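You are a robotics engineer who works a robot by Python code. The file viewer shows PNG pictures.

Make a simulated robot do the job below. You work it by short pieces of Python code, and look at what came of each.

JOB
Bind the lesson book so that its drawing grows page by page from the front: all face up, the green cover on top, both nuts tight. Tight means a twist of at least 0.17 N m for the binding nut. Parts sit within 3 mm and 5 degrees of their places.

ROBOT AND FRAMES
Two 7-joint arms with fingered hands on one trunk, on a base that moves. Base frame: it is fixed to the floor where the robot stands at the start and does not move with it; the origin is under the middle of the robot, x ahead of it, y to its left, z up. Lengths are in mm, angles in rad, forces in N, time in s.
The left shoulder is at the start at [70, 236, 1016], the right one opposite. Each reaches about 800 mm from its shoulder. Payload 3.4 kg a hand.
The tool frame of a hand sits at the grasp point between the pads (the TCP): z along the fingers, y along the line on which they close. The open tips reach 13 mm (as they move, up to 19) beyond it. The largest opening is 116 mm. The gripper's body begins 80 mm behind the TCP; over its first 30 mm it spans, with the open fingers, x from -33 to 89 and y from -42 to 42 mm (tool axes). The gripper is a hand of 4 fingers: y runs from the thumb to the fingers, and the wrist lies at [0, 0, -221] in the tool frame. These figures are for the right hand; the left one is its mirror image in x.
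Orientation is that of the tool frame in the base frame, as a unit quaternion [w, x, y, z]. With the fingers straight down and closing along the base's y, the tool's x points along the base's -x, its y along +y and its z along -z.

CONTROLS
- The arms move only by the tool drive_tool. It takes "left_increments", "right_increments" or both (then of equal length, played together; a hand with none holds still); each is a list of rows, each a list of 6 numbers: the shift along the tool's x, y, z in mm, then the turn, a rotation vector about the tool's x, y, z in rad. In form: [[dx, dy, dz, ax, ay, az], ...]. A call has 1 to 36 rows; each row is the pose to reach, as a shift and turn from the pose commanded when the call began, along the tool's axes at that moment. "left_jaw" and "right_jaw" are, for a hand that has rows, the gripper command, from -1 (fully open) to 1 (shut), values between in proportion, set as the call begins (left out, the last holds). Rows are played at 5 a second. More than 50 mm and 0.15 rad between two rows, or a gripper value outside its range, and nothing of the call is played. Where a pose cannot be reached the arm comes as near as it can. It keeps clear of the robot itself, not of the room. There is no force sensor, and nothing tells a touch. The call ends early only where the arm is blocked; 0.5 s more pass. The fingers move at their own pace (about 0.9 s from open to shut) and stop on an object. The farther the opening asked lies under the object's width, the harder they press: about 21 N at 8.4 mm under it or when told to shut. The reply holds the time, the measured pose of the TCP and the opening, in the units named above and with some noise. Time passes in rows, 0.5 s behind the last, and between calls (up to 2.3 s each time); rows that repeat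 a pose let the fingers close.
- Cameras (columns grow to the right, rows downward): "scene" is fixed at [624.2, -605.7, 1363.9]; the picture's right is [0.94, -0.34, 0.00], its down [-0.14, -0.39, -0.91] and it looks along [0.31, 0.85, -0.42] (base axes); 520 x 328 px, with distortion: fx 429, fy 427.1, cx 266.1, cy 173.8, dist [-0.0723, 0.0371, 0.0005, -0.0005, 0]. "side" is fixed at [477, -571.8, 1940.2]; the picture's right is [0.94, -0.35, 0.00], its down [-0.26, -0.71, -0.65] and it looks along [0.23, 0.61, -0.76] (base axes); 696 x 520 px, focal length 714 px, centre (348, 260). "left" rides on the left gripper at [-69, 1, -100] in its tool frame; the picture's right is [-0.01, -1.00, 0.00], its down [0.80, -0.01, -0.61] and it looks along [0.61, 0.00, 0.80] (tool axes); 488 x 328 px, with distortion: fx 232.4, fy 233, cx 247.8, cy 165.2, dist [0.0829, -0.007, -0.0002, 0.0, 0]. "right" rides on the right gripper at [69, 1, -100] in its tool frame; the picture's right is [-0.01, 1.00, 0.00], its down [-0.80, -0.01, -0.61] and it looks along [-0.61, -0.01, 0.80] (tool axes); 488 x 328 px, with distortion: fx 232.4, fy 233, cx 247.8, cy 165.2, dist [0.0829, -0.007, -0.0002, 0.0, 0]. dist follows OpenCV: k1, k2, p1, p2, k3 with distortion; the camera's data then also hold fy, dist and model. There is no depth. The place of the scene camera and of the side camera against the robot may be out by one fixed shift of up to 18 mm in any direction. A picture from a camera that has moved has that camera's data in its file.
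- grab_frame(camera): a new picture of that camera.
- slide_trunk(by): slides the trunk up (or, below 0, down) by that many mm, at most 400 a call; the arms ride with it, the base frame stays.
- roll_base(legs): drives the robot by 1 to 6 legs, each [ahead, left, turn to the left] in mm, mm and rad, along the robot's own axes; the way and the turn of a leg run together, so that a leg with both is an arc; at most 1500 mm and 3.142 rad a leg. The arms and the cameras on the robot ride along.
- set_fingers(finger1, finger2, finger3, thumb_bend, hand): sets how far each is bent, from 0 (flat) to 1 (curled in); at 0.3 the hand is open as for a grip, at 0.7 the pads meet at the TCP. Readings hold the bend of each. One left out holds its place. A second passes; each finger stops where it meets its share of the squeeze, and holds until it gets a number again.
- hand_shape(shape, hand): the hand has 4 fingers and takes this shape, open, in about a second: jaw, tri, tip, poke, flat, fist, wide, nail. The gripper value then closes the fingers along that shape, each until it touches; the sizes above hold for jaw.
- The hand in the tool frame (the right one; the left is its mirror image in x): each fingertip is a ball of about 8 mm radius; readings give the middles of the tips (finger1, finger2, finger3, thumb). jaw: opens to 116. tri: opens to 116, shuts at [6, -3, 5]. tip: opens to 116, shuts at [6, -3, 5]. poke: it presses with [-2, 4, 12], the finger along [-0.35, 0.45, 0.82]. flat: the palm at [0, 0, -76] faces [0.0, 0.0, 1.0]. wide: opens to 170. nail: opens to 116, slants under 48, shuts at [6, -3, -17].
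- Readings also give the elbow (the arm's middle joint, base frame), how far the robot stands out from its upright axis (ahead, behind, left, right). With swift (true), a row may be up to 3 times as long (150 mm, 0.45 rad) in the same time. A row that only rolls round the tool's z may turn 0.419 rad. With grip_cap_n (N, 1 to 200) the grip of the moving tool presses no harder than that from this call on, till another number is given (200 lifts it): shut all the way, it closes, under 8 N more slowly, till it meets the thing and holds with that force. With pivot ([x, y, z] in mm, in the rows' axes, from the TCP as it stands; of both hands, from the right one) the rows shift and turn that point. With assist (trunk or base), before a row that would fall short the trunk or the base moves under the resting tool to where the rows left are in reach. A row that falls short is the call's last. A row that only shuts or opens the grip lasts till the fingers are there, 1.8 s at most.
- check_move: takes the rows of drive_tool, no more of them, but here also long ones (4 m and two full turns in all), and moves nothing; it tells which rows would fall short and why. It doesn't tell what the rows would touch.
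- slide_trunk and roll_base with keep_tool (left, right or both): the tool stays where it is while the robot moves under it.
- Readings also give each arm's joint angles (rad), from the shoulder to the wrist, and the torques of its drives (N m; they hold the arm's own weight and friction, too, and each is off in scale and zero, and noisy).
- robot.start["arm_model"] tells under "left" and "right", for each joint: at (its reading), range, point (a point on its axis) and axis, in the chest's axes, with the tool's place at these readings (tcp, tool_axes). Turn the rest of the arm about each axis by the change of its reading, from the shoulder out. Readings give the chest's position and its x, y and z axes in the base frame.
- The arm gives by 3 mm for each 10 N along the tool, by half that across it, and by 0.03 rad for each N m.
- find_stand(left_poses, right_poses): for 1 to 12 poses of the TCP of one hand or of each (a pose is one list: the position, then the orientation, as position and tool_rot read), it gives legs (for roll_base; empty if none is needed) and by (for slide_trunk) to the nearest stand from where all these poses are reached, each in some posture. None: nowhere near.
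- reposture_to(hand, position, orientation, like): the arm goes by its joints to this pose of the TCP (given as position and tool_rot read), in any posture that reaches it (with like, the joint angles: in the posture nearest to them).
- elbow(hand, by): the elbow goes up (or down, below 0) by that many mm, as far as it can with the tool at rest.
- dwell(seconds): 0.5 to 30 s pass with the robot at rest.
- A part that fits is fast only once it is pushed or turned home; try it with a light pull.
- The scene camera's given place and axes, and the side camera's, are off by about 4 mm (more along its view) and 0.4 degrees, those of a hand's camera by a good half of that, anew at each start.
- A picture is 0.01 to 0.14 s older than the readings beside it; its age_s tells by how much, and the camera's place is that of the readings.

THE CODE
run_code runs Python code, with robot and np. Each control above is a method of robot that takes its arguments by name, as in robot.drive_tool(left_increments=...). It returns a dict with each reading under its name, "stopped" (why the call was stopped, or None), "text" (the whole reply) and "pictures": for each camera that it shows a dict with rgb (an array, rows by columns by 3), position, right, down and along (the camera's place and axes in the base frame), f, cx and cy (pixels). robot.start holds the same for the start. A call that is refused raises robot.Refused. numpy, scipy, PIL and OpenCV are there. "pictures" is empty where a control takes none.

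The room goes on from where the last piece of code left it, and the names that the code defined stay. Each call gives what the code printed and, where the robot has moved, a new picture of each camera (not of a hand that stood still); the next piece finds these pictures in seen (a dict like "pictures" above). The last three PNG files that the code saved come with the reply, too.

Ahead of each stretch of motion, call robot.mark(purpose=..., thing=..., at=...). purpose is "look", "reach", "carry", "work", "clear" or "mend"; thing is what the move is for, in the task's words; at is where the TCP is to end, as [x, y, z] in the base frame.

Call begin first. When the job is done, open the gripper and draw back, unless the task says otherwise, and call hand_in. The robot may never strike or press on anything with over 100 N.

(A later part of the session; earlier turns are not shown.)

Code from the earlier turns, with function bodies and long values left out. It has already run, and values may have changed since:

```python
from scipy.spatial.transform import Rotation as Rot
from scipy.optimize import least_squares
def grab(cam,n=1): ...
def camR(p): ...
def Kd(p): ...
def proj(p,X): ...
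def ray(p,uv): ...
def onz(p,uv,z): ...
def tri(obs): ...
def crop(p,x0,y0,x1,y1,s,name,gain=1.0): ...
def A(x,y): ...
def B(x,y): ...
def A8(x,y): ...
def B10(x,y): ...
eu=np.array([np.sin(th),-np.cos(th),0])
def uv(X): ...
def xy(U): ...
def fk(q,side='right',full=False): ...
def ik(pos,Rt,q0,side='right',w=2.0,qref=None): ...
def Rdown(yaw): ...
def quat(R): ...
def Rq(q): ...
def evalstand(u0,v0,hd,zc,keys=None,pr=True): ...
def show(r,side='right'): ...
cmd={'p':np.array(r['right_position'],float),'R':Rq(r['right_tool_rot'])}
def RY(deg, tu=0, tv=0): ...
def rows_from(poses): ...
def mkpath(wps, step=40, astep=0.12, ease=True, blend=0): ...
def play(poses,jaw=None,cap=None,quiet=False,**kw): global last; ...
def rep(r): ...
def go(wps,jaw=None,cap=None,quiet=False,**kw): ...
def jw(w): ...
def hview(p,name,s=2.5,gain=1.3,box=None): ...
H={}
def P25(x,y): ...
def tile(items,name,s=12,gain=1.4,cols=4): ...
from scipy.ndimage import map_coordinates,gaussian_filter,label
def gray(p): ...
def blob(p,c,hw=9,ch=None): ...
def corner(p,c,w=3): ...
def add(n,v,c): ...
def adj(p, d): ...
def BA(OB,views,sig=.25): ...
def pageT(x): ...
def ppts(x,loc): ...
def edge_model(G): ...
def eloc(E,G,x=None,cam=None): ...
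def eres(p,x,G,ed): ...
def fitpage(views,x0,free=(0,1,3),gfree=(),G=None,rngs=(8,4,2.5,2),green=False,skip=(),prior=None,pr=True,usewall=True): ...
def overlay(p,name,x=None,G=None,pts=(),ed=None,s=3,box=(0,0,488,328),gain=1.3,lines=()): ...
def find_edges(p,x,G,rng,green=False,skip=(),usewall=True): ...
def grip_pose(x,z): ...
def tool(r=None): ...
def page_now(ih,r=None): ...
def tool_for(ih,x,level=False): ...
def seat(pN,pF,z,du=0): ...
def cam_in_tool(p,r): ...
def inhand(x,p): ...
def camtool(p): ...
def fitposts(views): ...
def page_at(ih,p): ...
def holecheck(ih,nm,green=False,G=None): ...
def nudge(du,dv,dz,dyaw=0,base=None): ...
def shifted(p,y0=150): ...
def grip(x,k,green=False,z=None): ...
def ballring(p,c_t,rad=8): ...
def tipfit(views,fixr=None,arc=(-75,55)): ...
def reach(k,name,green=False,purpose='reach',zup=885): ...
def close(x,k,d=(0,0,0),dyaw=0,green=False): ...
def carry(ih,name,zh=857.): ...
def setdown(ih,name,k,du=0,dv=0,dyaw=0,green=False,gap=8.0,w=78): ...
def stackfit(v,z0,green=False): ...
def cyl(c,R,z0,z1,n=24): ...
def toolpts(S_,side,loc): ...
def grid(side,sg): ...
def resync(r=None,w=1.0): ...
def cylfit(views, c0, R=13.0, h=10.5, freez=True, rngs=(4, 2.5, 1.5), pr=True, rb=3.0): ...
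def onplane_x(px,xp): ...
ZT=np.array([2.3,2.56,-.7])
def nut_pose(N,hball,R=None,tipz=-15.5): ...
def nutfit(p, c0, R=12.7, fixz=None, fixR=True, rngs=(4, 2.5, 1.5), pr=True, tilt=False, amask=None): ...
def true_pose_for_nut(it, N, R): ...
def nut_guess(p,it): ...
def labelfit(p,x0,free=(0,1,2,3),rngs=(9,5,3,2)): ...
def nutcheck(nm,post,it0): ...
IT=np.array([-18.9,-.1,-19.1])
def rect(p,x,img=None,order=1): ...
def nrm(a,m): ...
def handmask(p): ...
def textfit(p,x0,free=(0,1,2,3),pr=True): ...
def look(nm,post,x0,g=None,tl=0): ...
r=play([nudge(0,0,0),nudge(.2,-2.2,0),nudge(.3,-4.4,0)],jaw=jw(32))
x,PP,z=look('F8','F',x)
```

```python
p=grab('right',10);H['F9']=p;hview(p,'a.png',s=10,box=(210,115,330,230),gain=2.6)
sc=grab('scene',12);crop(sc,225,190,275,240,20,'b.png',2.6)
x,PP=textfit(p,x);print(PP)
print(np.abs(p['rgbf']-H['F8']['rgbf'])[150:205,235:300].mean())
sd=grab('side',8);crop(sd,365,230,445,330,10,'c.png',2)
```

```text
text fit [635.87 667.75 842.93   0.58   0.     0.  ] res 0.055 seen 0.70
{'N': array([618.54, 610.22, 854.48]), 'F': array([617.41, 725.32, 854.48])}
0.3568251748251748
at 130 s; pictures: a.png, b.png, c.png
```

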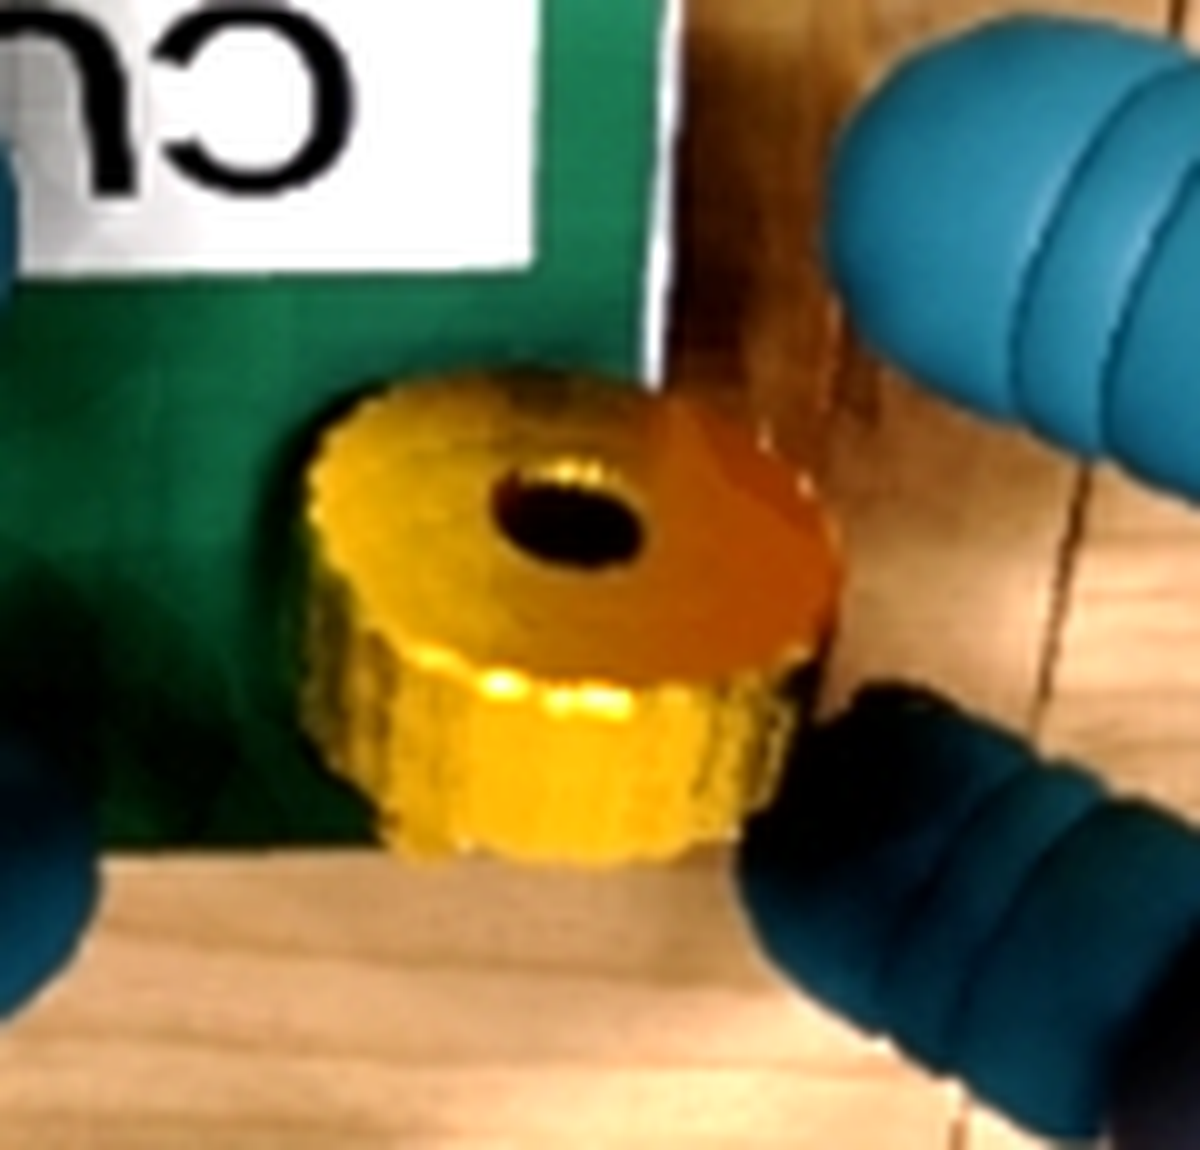

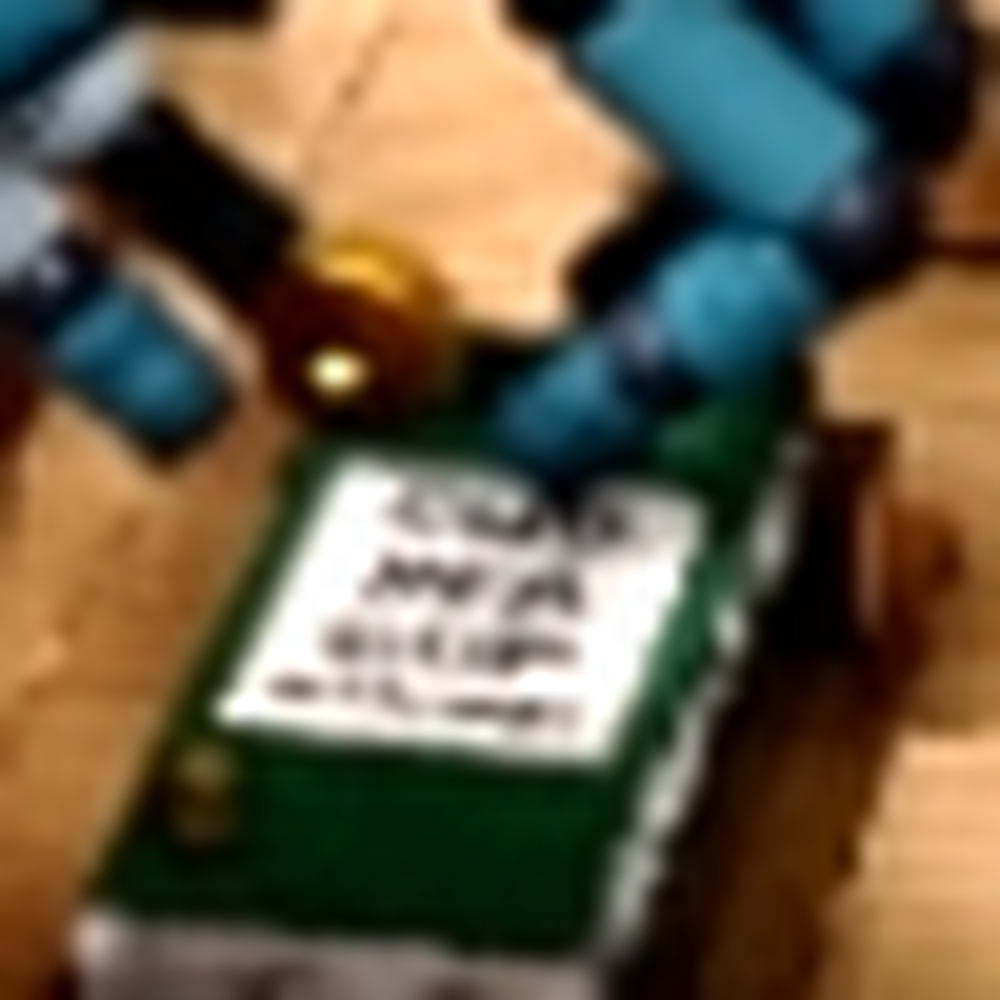

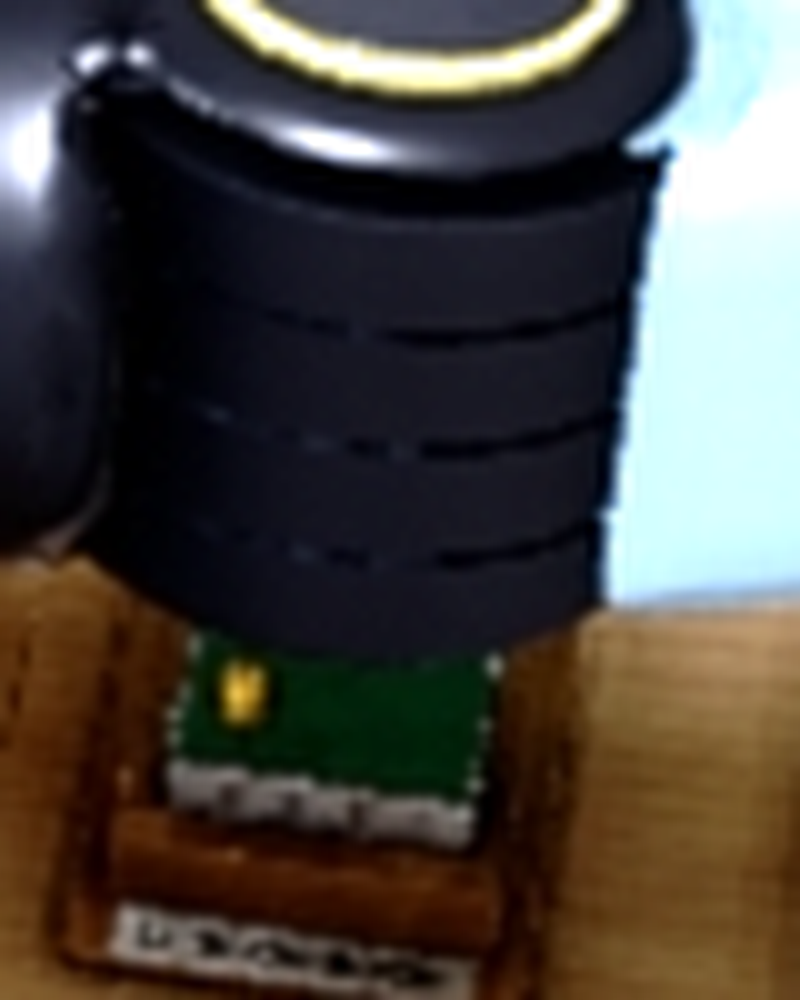

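```python
p=H['F9'];im=gaussian_filter(p['rgbf'],(.4,.4,0))
def Z(x,y): return (210+x/10-.5,115+y/10-.5)
face=[Z(*q) for q in [(308,490),(330,432),(390,385),(480,366),(560,370),(660,390),(760,438),(820,500),(841,560),(828,622),(770,672),(680,700),(590,703),(500,688),(420,652),(352,590),(316,535)]]
back=[Z(*q) for q in [(301,690),(330,762),(375,803),(500,856),(580,868),(660,861),(735,830),(778,792)]]
bore=[Z(*q) for q in [(490,497),(520,466),(575,460),(630,485),(648,530),(620,567),(570,568),(515,540)]]
def circ(y,R,off,n=360):
    Rm=Rot.from_euler('xz',np.radians([y[3],y[4]])).as_matrix();a=np.linspace(0,2*np.pi,n)
    return xy(y[:3]+np.c_[R*np.cos(a),R*np.sin(a),0*a-off]@Rm.T)
def dist(P,Q): return np.array([np.min(np.linalg.norm(P-q,axis=1)) for q in np.array(Q)])
for R in (12.5,12.75,13):
    def f(y): return np.r_[dist(proj(p,circ(y,R,0,2000)),face),dist(proj(p,circ(y,R,y[5],2000)),back),.5*dist(proj(p,circ(y,y[6],0,1000)),bore)]
    s=least_squares(f,[610.5,711,856,85,-5,10,3.7],diff_step=None,x_scale=[1,1,1,3,3,1,1],jac='3-point',loss='soft_l1');y=s.x
    C=uv(np.vstack([circ(y,R,0),circ(y,R,y[5])]));n=Rot.from_euler('xz',np.radians([y[3],y[4]])).apply([0,0,1.])
    cen=y[:3]-n*y[5]/2;t,Rt=camtool(p)
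    print(R,y,'res',np.abs(s.fun).mean().round(2),'lowest - cover',(C[:,2].min()-x[2]).round(2),'centre',cen,'back face to post axis',(-(PP['F']-y[:3])@n-y[5]).round(2),'tool',Rt.T@(xy(cen)-t)-ZT)
overlay(p,'a.png',pts=list(circ(y,R,0,60))+list(circ(y,R,y[5],60))+cyl(PP['F'],2,PP['F'][2],PP['F'][2],12)+ballring(p,np.array([-19,24.1,-17.2])+ZT,7.3),s=10,box=(210,115,330,230),gain=2.6)
```

```text
12.5 [610.6  704.74 853.97  89.18  -7.21  10.09   3.89] res 0.23 lowest - cover -1.6 centre [611.24 709.74 853.9 ] back face to post axis 11.18 tool [ -3.7    6.53 -14.43]
12.75 [610.43 706.03 852.29  89.21  -7.25  10.28   3.97] res 0.23 lowest - cover -3.53 centre [611.08 711.13 852.22] back face to post axis 9.7 tool [ -5.09   6.69 -12.75]
13 [610.27 707.39 850.53  89.18  -7.21  10.49   4.05] res 0.23 lowest - cover -5.55 centre [610.93 712.59 850.46] back face to post axis 8.14 tool [ -6.56   6.84 -10.99]
at 130 s; pictures: a.png
```

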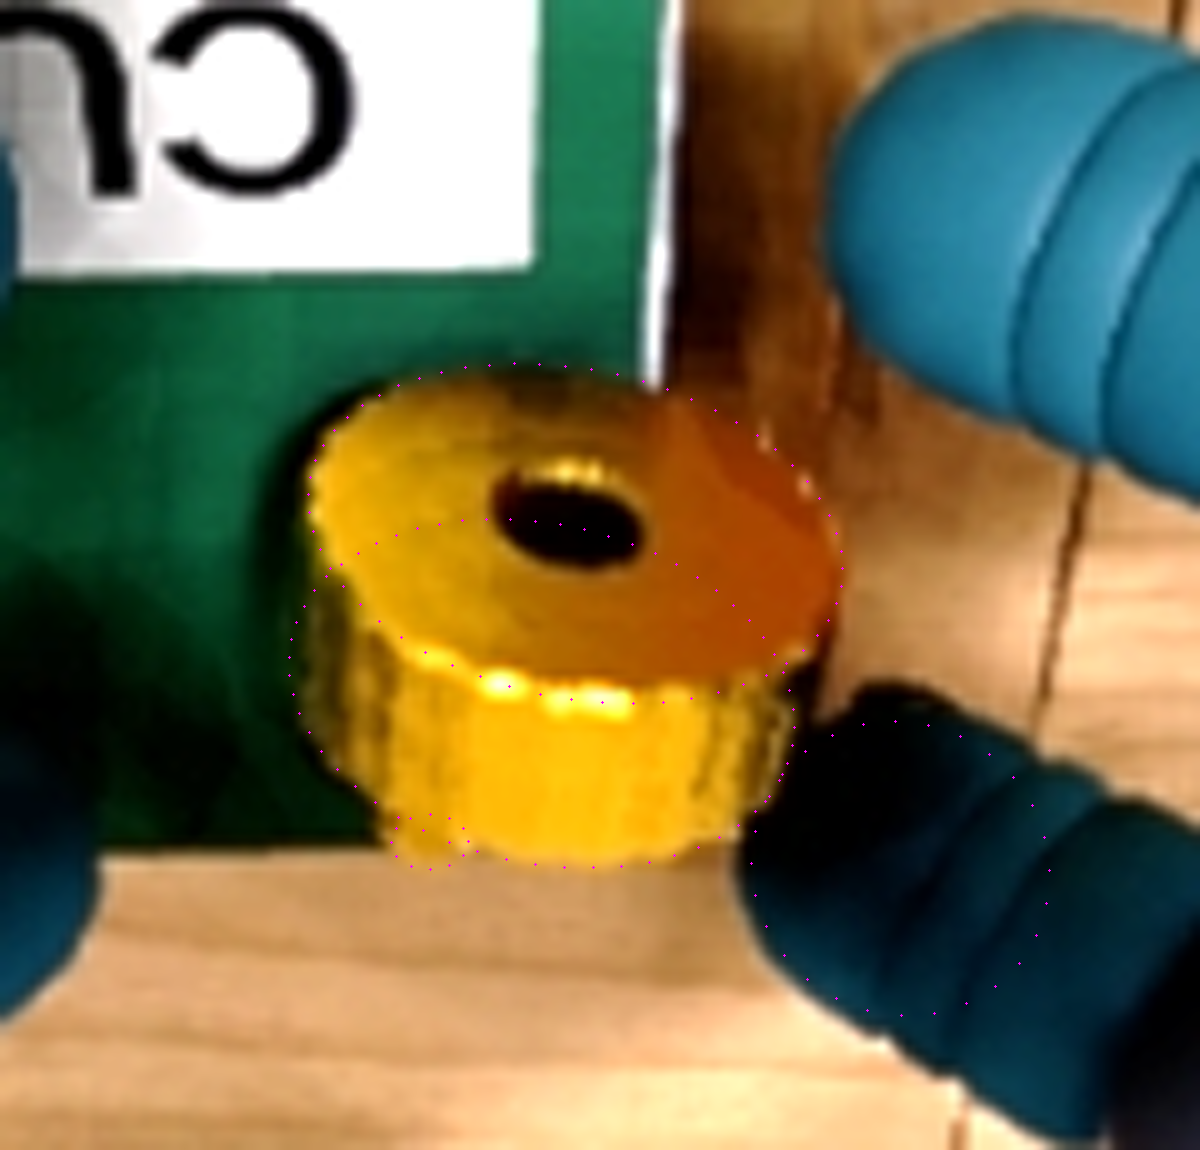

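```python
RN=12.3
def pose_pinch(P,R,tipz=-17.):
    return xy(P)-R@(np.array([-19,0,tipz])+ZT),R
def pinch_cmd(tipz=-17.): return uv(cmd['p']+cmd['R']@(np.array([-19,0,tipz])+ZT))
def pinch_cam(p,tipz=-17.): return nut_guess(p,[-19,0,tipz])
def rel(d,dyaw=0):
    # shift the pinch point by d (u,v,z) and yaw about it
    return pose_pinch(pinch_cmd()+d,Rot.from_euler('z',np.radians(dyaw)).as_matrix()@cmd['R'])
C0=np.array([611.4,708.6,855.2]);d=C0+[.6,0,0]-pinch_cam(H['F9']);print(d)
robot.mark(purpose='mend',thing='the first nut, standing on the cover',at=[float(a) for a in rel(d,-7)[0]])
r=play([rel(np.array([d[0]*a,d[1]*b,d[2]*b]),-7*c) for a,b,c in ((.6,0,.2),(1,.1,.5),(1,.5,.8),(1,.85,1),(1,1,1))],jaw=jw(39));print(r['right_fingertips'])
p=grab('right',10);H['G1']=p;x,PP=textfit(p,x)
def standing(C,yaw): 
    n=Rot.from_euler('xz',np.radians([90,yaw])).apply([0,0,1.]);return np.r_[C+5*n,90,yaw,10]
C1=C0+x[:3]-np.array([635.87,667.75,842.93]);y=standing(C1,-7.2);print('nut - pinch',C1-pinch_cam(p))
overlay(p,'a.png',pts=list(circ(y,RN,0,40))+list(circ(y,RN,10,40)),s=6,box=(160,110,350,260),gain=2.2)
```

```text
[ -5.83 -16.42  -1.24]
t 131.8 stop None ["right joints allow a turn about the tool's z of: [3.142, -2.793]"] | uvz [612.65 690.94 835.2 ] err [-0.09 -1.12 -2.32] rerr [ 0.07 -0.18 -0.11] w 38.4 elbow [ 887.  581. 1126.]
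    q [1.283, 1.124, -1.707, 2.361, 1.199, -1.389, -0.155] tau [6.5, 2.83, 3.61, 2.48, 0.33, 0.24, 0.23] chest z 1168.4
[[19.1, 25.5, -15.6], [-19.4, 26.6, -15.9], [-19.0, -25.5, -15.6], [18.8, -26.0, -16.3]]
text fit [636.54 668.34 843.44   0.7    0.     0.  ] res 0.061 seen 0.72
nut - pinch [-0.15  0.19  0.19]
at 132 s; pictures: scene, right, side, a.png
```

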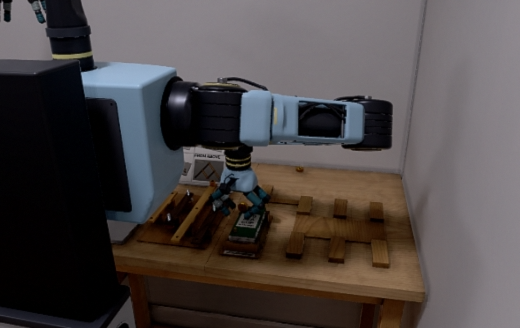

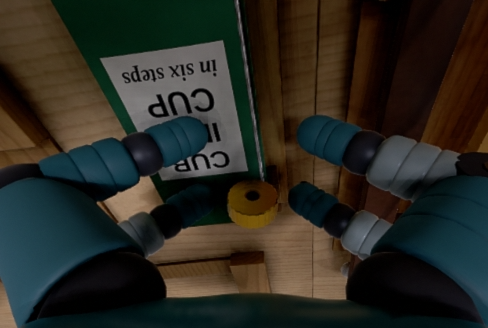

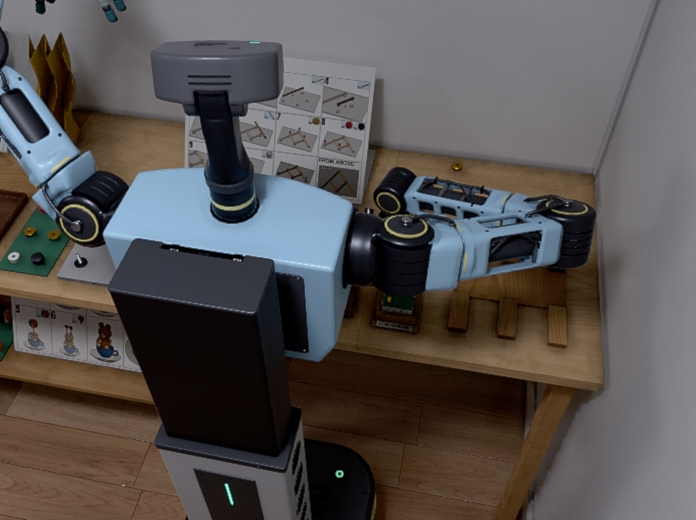

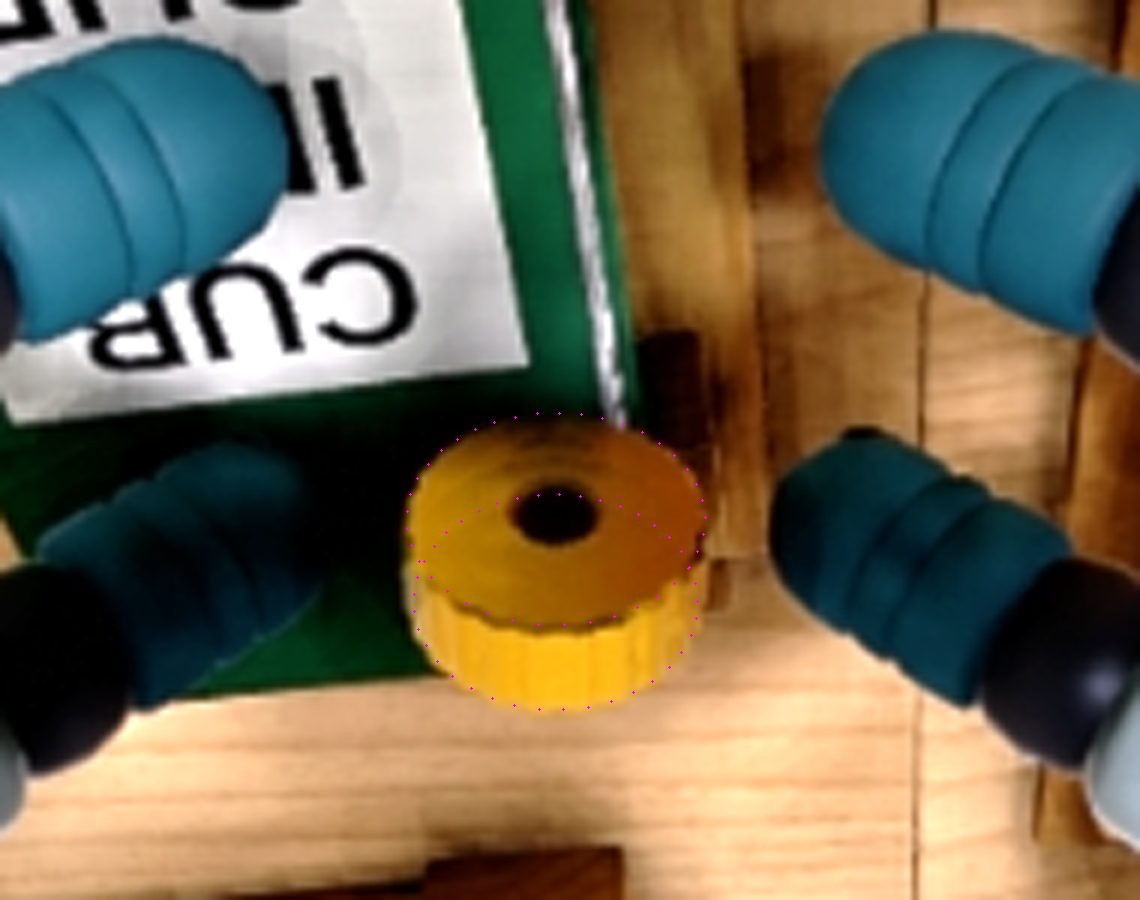

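```python
r=play([nudge(0,0,0)]*7,jaw=1,cap=9);print(r['right_fingertips'])
p=grab('right',10);H['G2']=p;x,PP=textfit(p,x)
C2=C0+x[:3]-np.array([635.87,667.75,842.93]);y=standing(C2,-7.2);print('nut - pinch',C2-pinch_cam(p))
overlay(p,'a.png',pts=list(circ(y,RN,0,40))+list(circ(y,RN,10,40)),s=6,box=(160,110,350,260),gain=2.2)
```

```text
t 138.1 stop None ["right joints allow a turn about the tool's z of: [3.142, -2.793]"] | uvz [612.58 690.67 834.8 ] err [-0.15 -1.39 -2.72] rerr [-0.03 -0.12 -0.11] w 5.4 elbow [ 887.  581. 1126.]
    q [1.283, 1.124, -1.707, 2.361, 1.199, -1.388, -0.157] tau [6.47, 2.26, 3.83, 2.51, 0.31, 0.25, 0.25] chest z 1168.4
[[19.4, 6.1, -19.3], [-19.0, 17.6, -17.7], [-19.0, -17.7, -18.2], [19.2, -5.4, -18.9]]
text fit [635.97 668.55 843.18   0.94   0.     0.  ] res 0.065 seen 0.52
nut - pinch [-0.64  0.68  0.41]
at 138 s; pictures: scene, right, side, a.png
```

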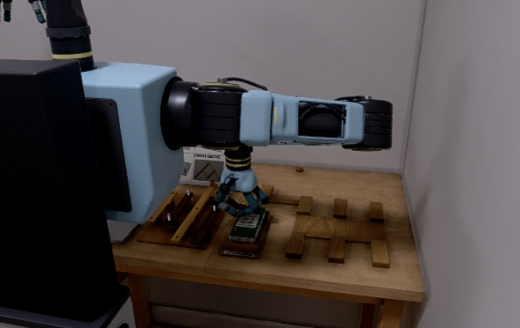

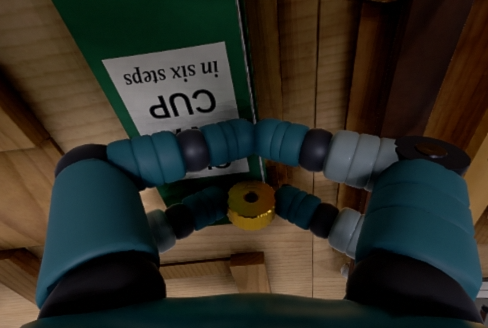

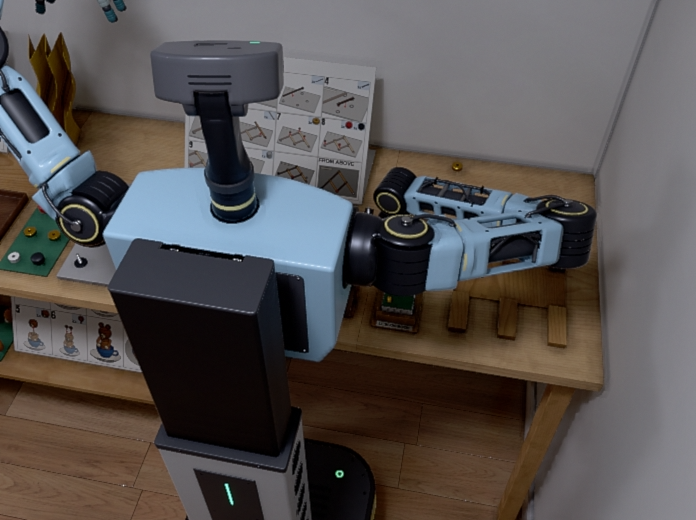

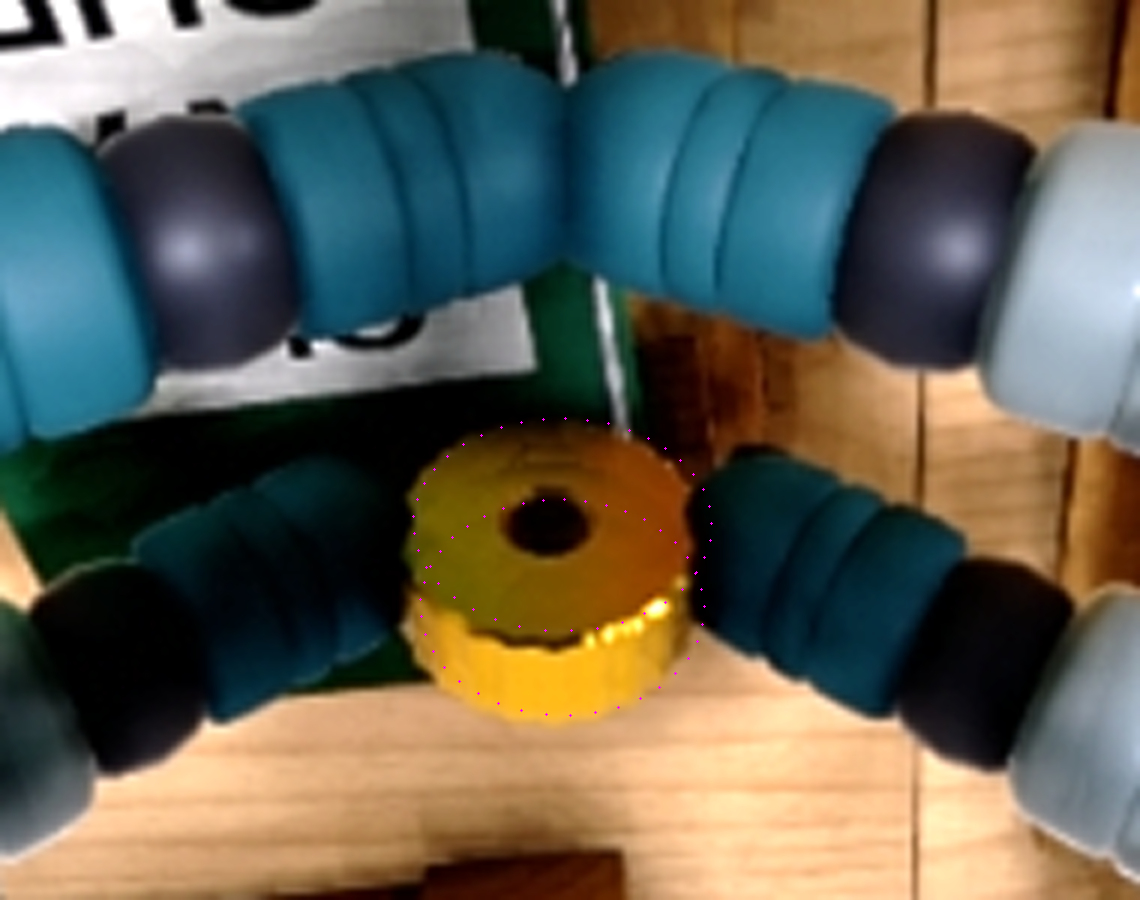

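```python
d=np.array([636,684,x[2]+12.3+1.0])-pinch_cam(p,-18);print(d)
robot.mark(purpose='mend',thing='the first nut, to lay it flat on the cover',at=[float(a) for a in rel(d+[0,15,-4],7)[0]])
r=play([rel(np.array([d[0]*a,d[1]*a,d[2]+h]),7*a) for a,h in ((0,3),(.3,5),(.7,5),(.95,2.5),(1,-1))]);print(r['right_fingertips'])
p=grab('right',10);H['G3']=p;x,PP=textfit(p,x);pc=pinch_cam(p,-18);print('pinch',pc,'over cover',pc[2]-x[2])
y=standing(pc,0);overlay(p,'a.png',pts=list(circ(y,RN,0,40))+list(circ(y,RN,10,40)),s=6,box=(160,110,350,260),gain=2.2)
```

```text
[ 23.87 -24.72   0.44]
t 139.6 stop None ["right joints allow a turn about the tool's z of: [3.316, -2.618]"] | uvz [639.79 666.75 835.5 ] err [ 1.12 -0.75 -1.46] rerr [-0.06  0.05  0.06] w 5.4 elbow [ 909.  543. 1135.]
    q [1.265, 1.283, -1.733, 2.459, 1.159, -1.356, -0.335] tau [5.08, 3.38, 3.14, 2.23, 0.25, 0.3, 0.19] chest z 1168.4
[[19.4, 6.1, -19.3], [-19.0, 17.6, -17.7], [-19.0, -17.7, -18.2], [19.2, -5.4, -18.9]]
text fit [636.05 668.78 841.51   0.71   0.     0.  ] res 0.253 seen 0.36
pinch [637.73 684.49 853.34] over cover 11.824824035108009
at 140 s; pictures: scene, right, side, a.png
```

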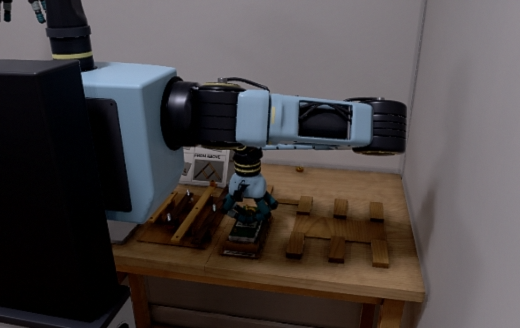

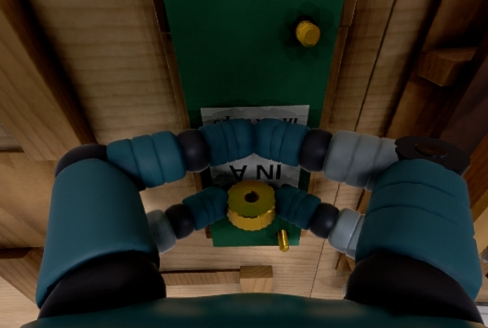

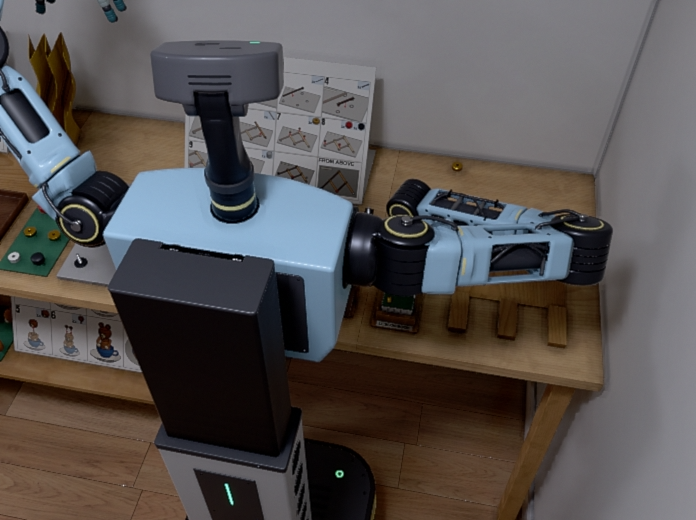

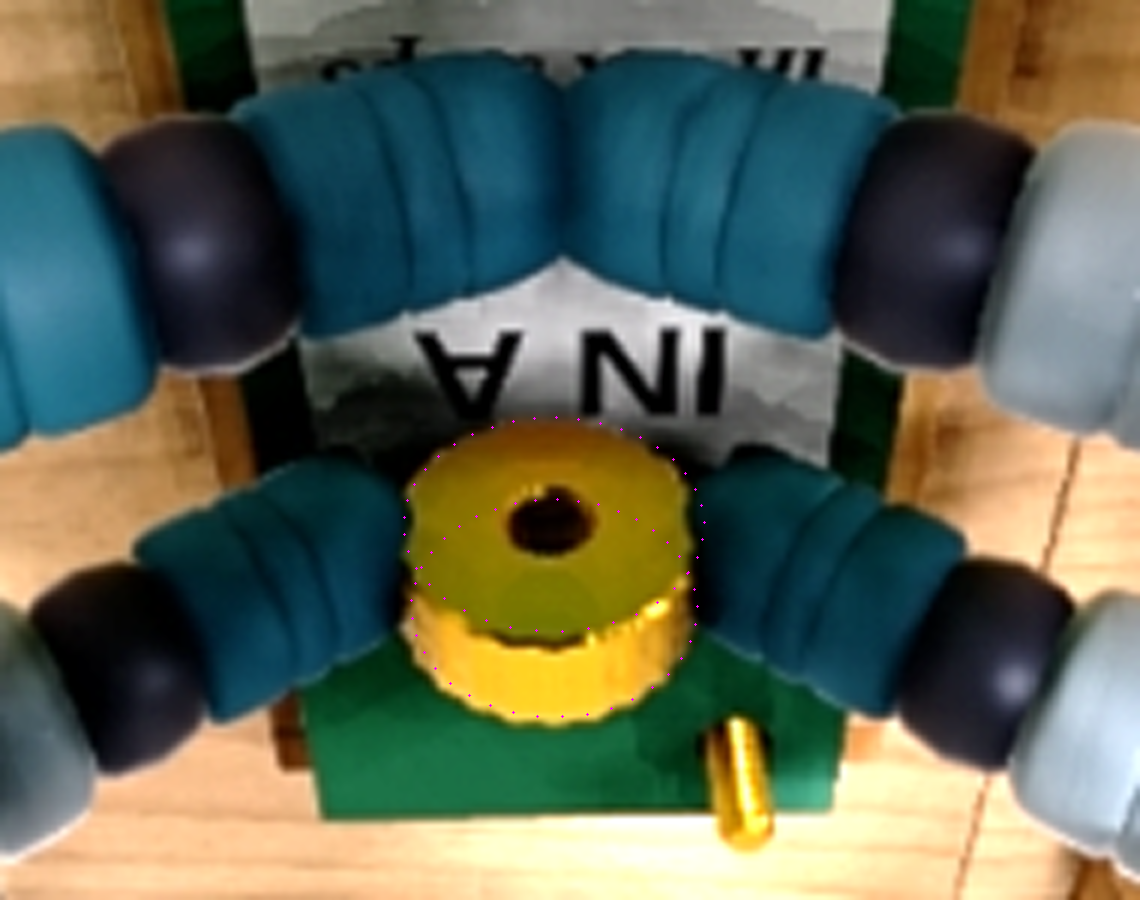

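```python
r=play([nudge(0,dv,dz) for dv,dz in ((0,-1.2),(3,-1.2),(6.5,-1.2),(10,-1.6))]);print(r['right_fingertips'])
p=grab('right',10);H['G4']=p;pc=pinch_cam(p,-18);print('pinch',pc)
hview(p,'a.png',s=6,box=(160,110,350,260),gain=2.2)
```

```text
t 141.2 stop None ["right joints allow a turn about the tool's z of: [3.316, -2.618]"] | uvz [638.96 676.02 836.3 ] err [ 0.29 -1.49  0.94] rerr [-0.06  0.05  0.06] w 5.4 elbow [ 908.  550. 1134.]
    q [1.271, 1.26, -1.723, 2.423, 1.178, -1.358, -0.351] tau [5.58, 2.38, 3.39, 1.74, 0.17, 0.29, 0.24] chest z 1168.4
[[19.4, 6.1, -19.3], [-18.6, 17.2, -18.2], [-19.0, -17.7, -18.2], [19.2, -5.4, -18.9]]
pinch [637.8  693.37 853.55]
at 141 s; pictures: scene, right, side, a.png
```

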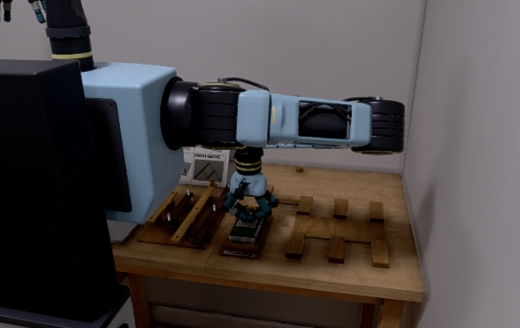

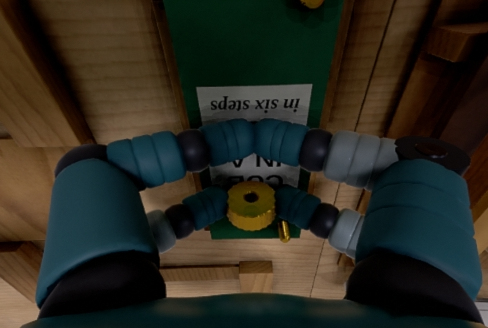

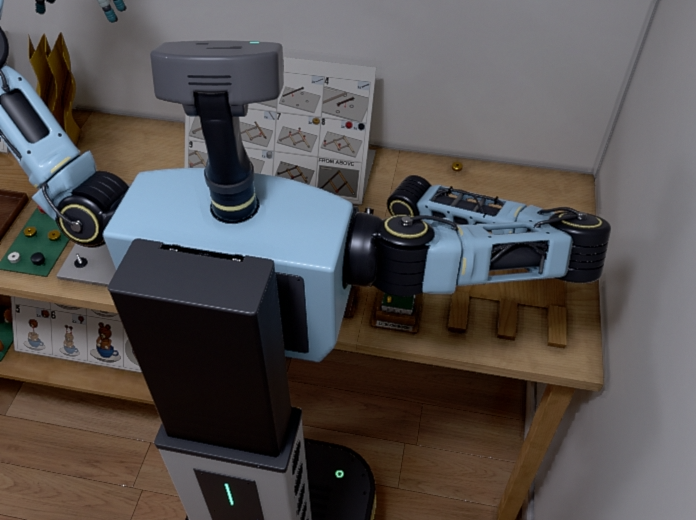

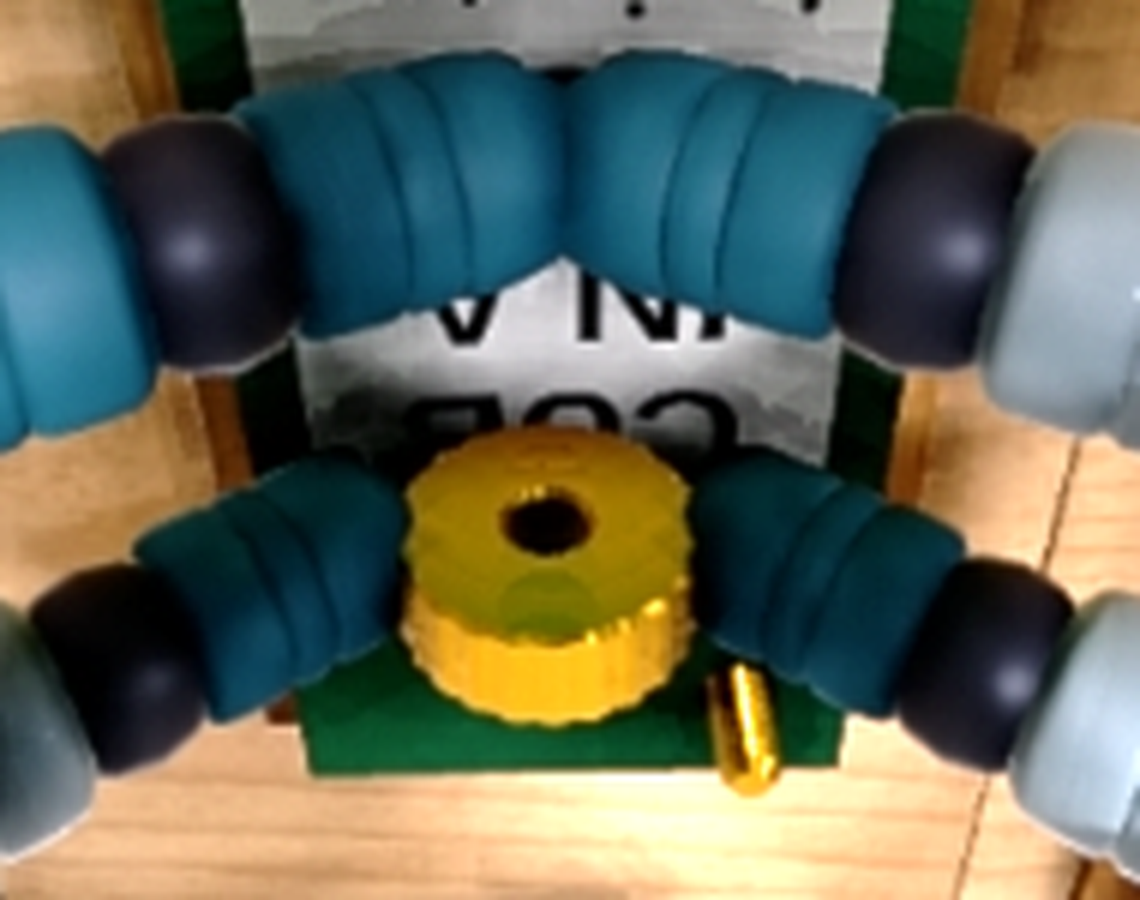

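```python
P0=pinch_cmd(-18);R0=cmd['R'].copy();err=pinch_cam(H['G4'],-18)-P0;print(P0,err)
def lean(deg): return Rot.from_rotvec(eu*np.radians(deg)).as_matrix()@R0
steps=[((0,0,4),0),((-.5,-3,6),-7),((-1,-6,6),-15),((-1.5,-9,6),-23),((-1.5,-10,6),-31),((-1.5,-10,5.5),-39),((-1.5,-10,4),-45)]
poses=[pose_pinch(P0+d,lean(a),-18) for d,a in steps]
print(robot.check_move(right_increments=rows_from(poses))['text'])
r=play(poses);print(r['right_fingertips'])
p=grab('right',10);H['G5']=p;pc=pinch_cam(p,-18);print('pinch',pc,pinch_cmd(-18))
hview(p,'a.png',s=2.5,gain=1.8)
```

```text
[636.24 694.3  853.99] [ 1.56 -0.93 -0.45]
every row is in reach
right fingertips at the last pose, as now bent (base frame): [[884.0, 224.0, 883.0], [889.0, 252.0, 856.0], [918.0, 233.0, 856.0], [893.0, 218.0, 883.0]]
t 143.2 stop None ["right joints allow a turn about the tool's z of: [3.84, -2.269]"] | uvz [637.41 658.3  857.4 ] err [ 0.24 -0.95  0.71] rerr [-0.03  0.15  0.1 ] w 5.4 elbow [ 856.  626. 1113.]
    q [1.281, 0.925, -1.7, 1.819, 1.932, -1.754, -0.654] tau [8.51, 1.03, 4.26, 1.09, 0.71, -0.15, 0.17] chest z 1167.9
[[19.4, 6.1, -19.3], [-18.6, 17.2, -18.2], [-19.0, -17.7, -18.2], [19.2, -5.4, -18.9]]
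pinch [634.79 683.03 858.06] [634.74 684.3  857.99]
at 143 s; pictures: scene, right, side, a.png
```

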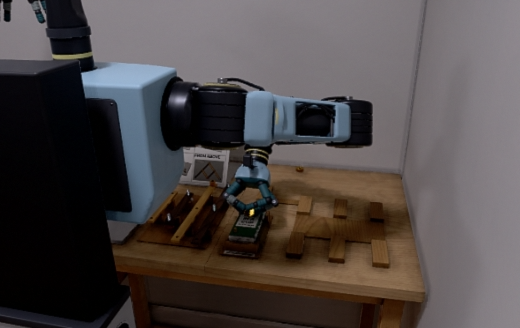

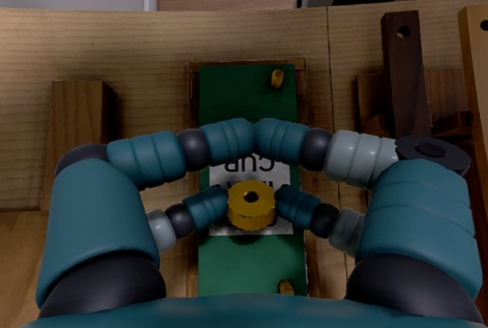

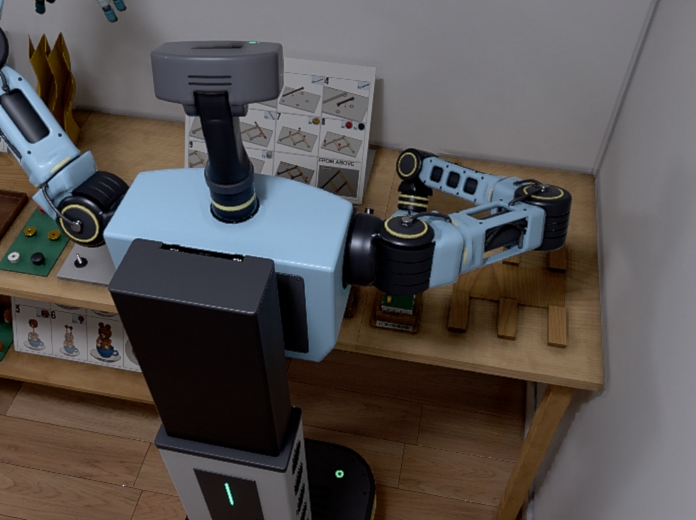

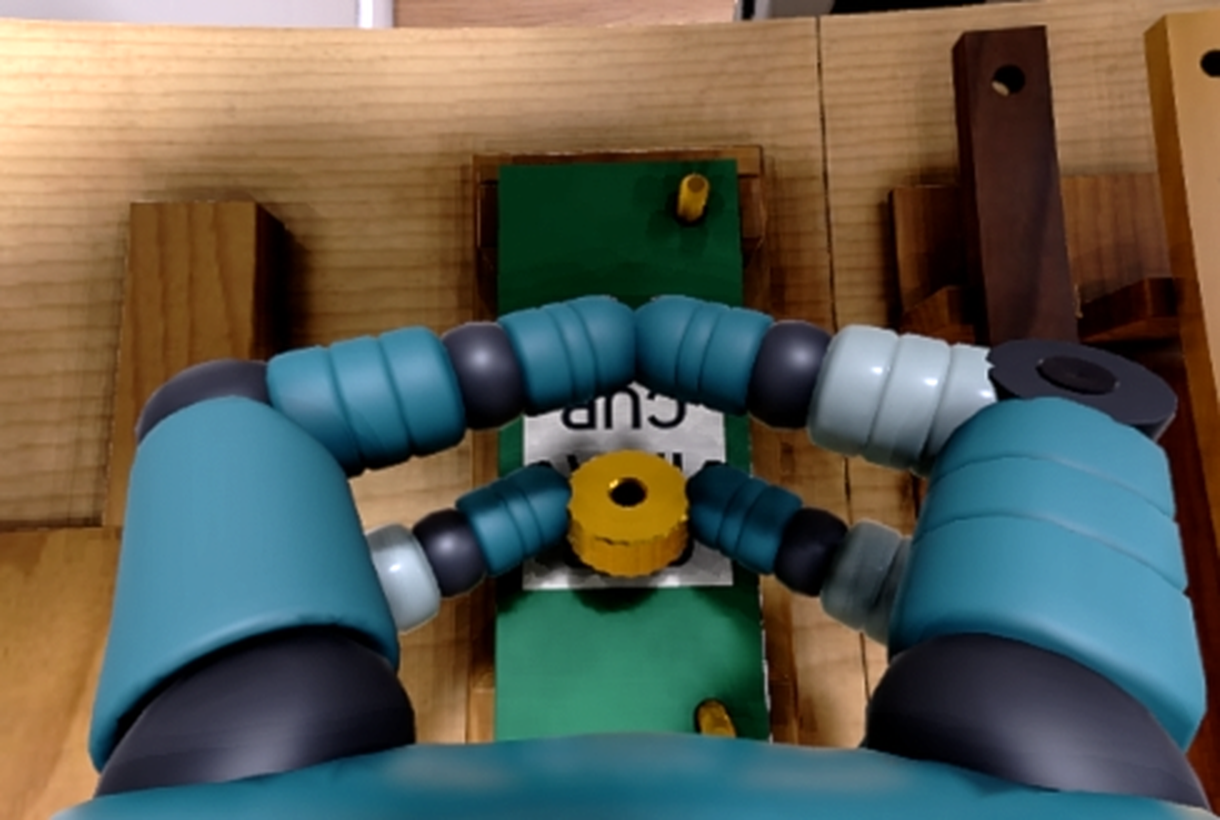

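```python
r=play([nudge(0,dv,dz) for dv,dz in ((0,-2.5),(.5,-4.3),(2.5,-5.8),(4.5,-7.3))]);print(r['right_fingertips'])
p=grab('right',10);H['G6']=p;pc=pinch_cam(p,-18);print('pinch',pc,pinch_cmd(-18))
hview(p,'a.png',s=6,box=(160,130,350,280),gain=1.8)
```

```text
t 144.3 stop None ["right joints allow a turn about the tool's z of: [3.84, -2.269]"] | uvz [635.95 662.7  850.9 ] err [-1.21 -1.05  1.51] rerr [ 0.26  0.05 -0.09] w 5.5 elbow [ 853.  627. 1109.]
    q [1.272, 0.906, -1.7, 1.789, 1.922, -1.749, -0.668] tau [8.65, 1.8, 3.54, 0.53, 0.08, 0.59, 0.11] chest z 1168.0
[[19.4, 6.1, -19.3], [-18.1, 16.9, -18.6], [-19.0, -17.7, -18.2], [19.2, -5.4, -18.9]]
pinch [633.47 687.49 851.67] [634.74 688.8  850.69]
at 145 s; pictures: scene, right, side, a.png
```

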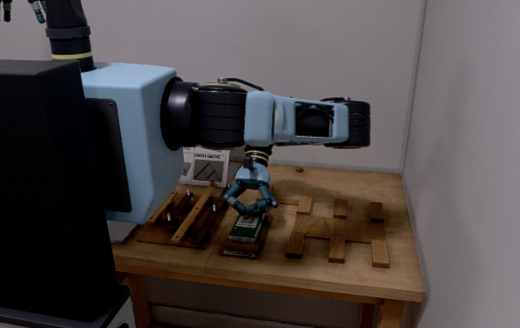

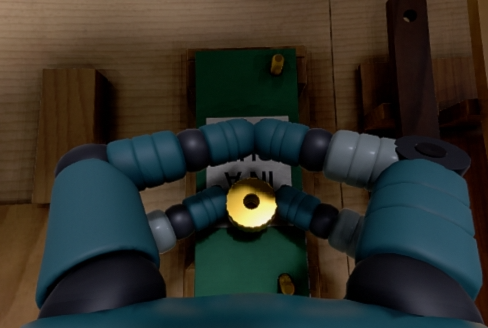

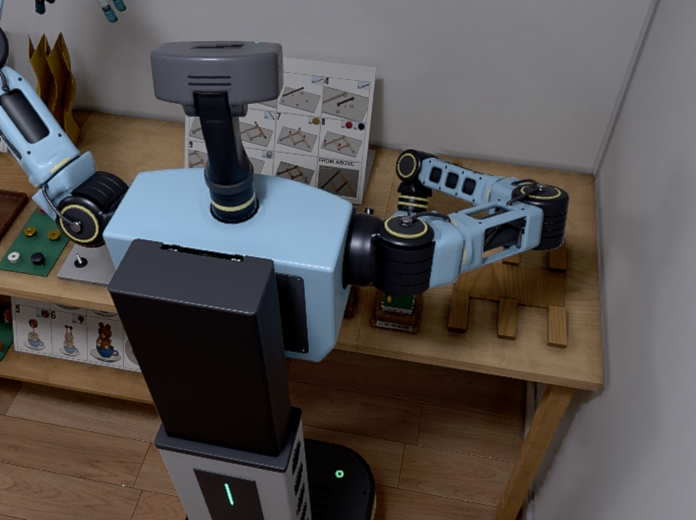

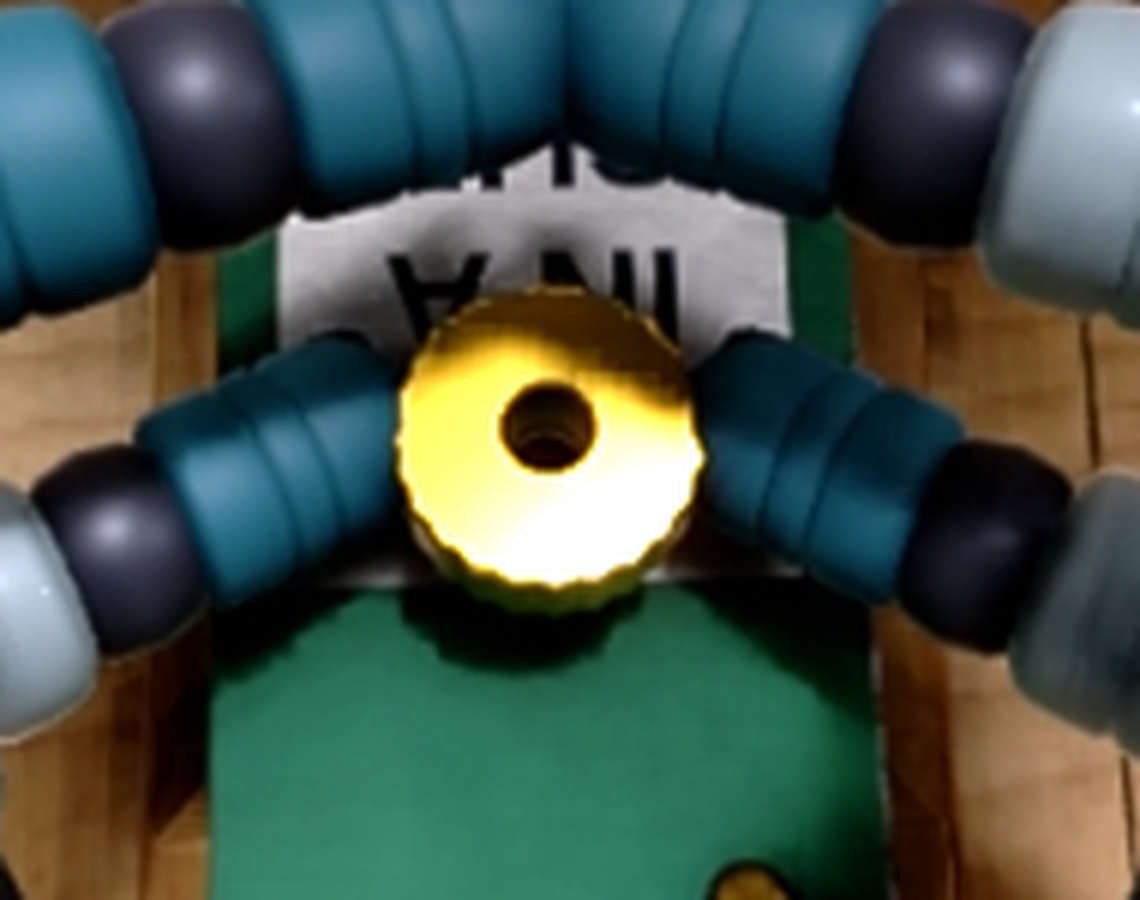

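```python
r=play([nudge(0,.5,0)],jaw=jw(35));print(r['right_fingertips'])
p=grab('right',10);H['G7']=p
hview(p,'a.png',s=3,box=(90,0,420,310),gain=1.6)
```

```text
t 147.0 stop None ["right joints allow a turn about the tool's z of: [3.84, -2.269]"] | uvz [636.97 663.34 852.  ] err [-0.2  -0.91  2.61] rerr [ 0.42  0.13 -0.01] w 34.4 elbow [ 853.  627. 1109.]
    q [1.274, 0.908, -1.698, 1.787, 1.92, -1.749, -0.672] tau [7.5, 2.45, 2.65, 0.96, -0.12, 0.59, 0.2] chest z 1167.9
[[20.0, 25.2, -16.9], [-18.0, 25.3, -16.5], [-18.8, -24.6, -16.4], [19.0, -25.2, -17.1]]
at 147 s; pictures: scene, right, side, a.png
```

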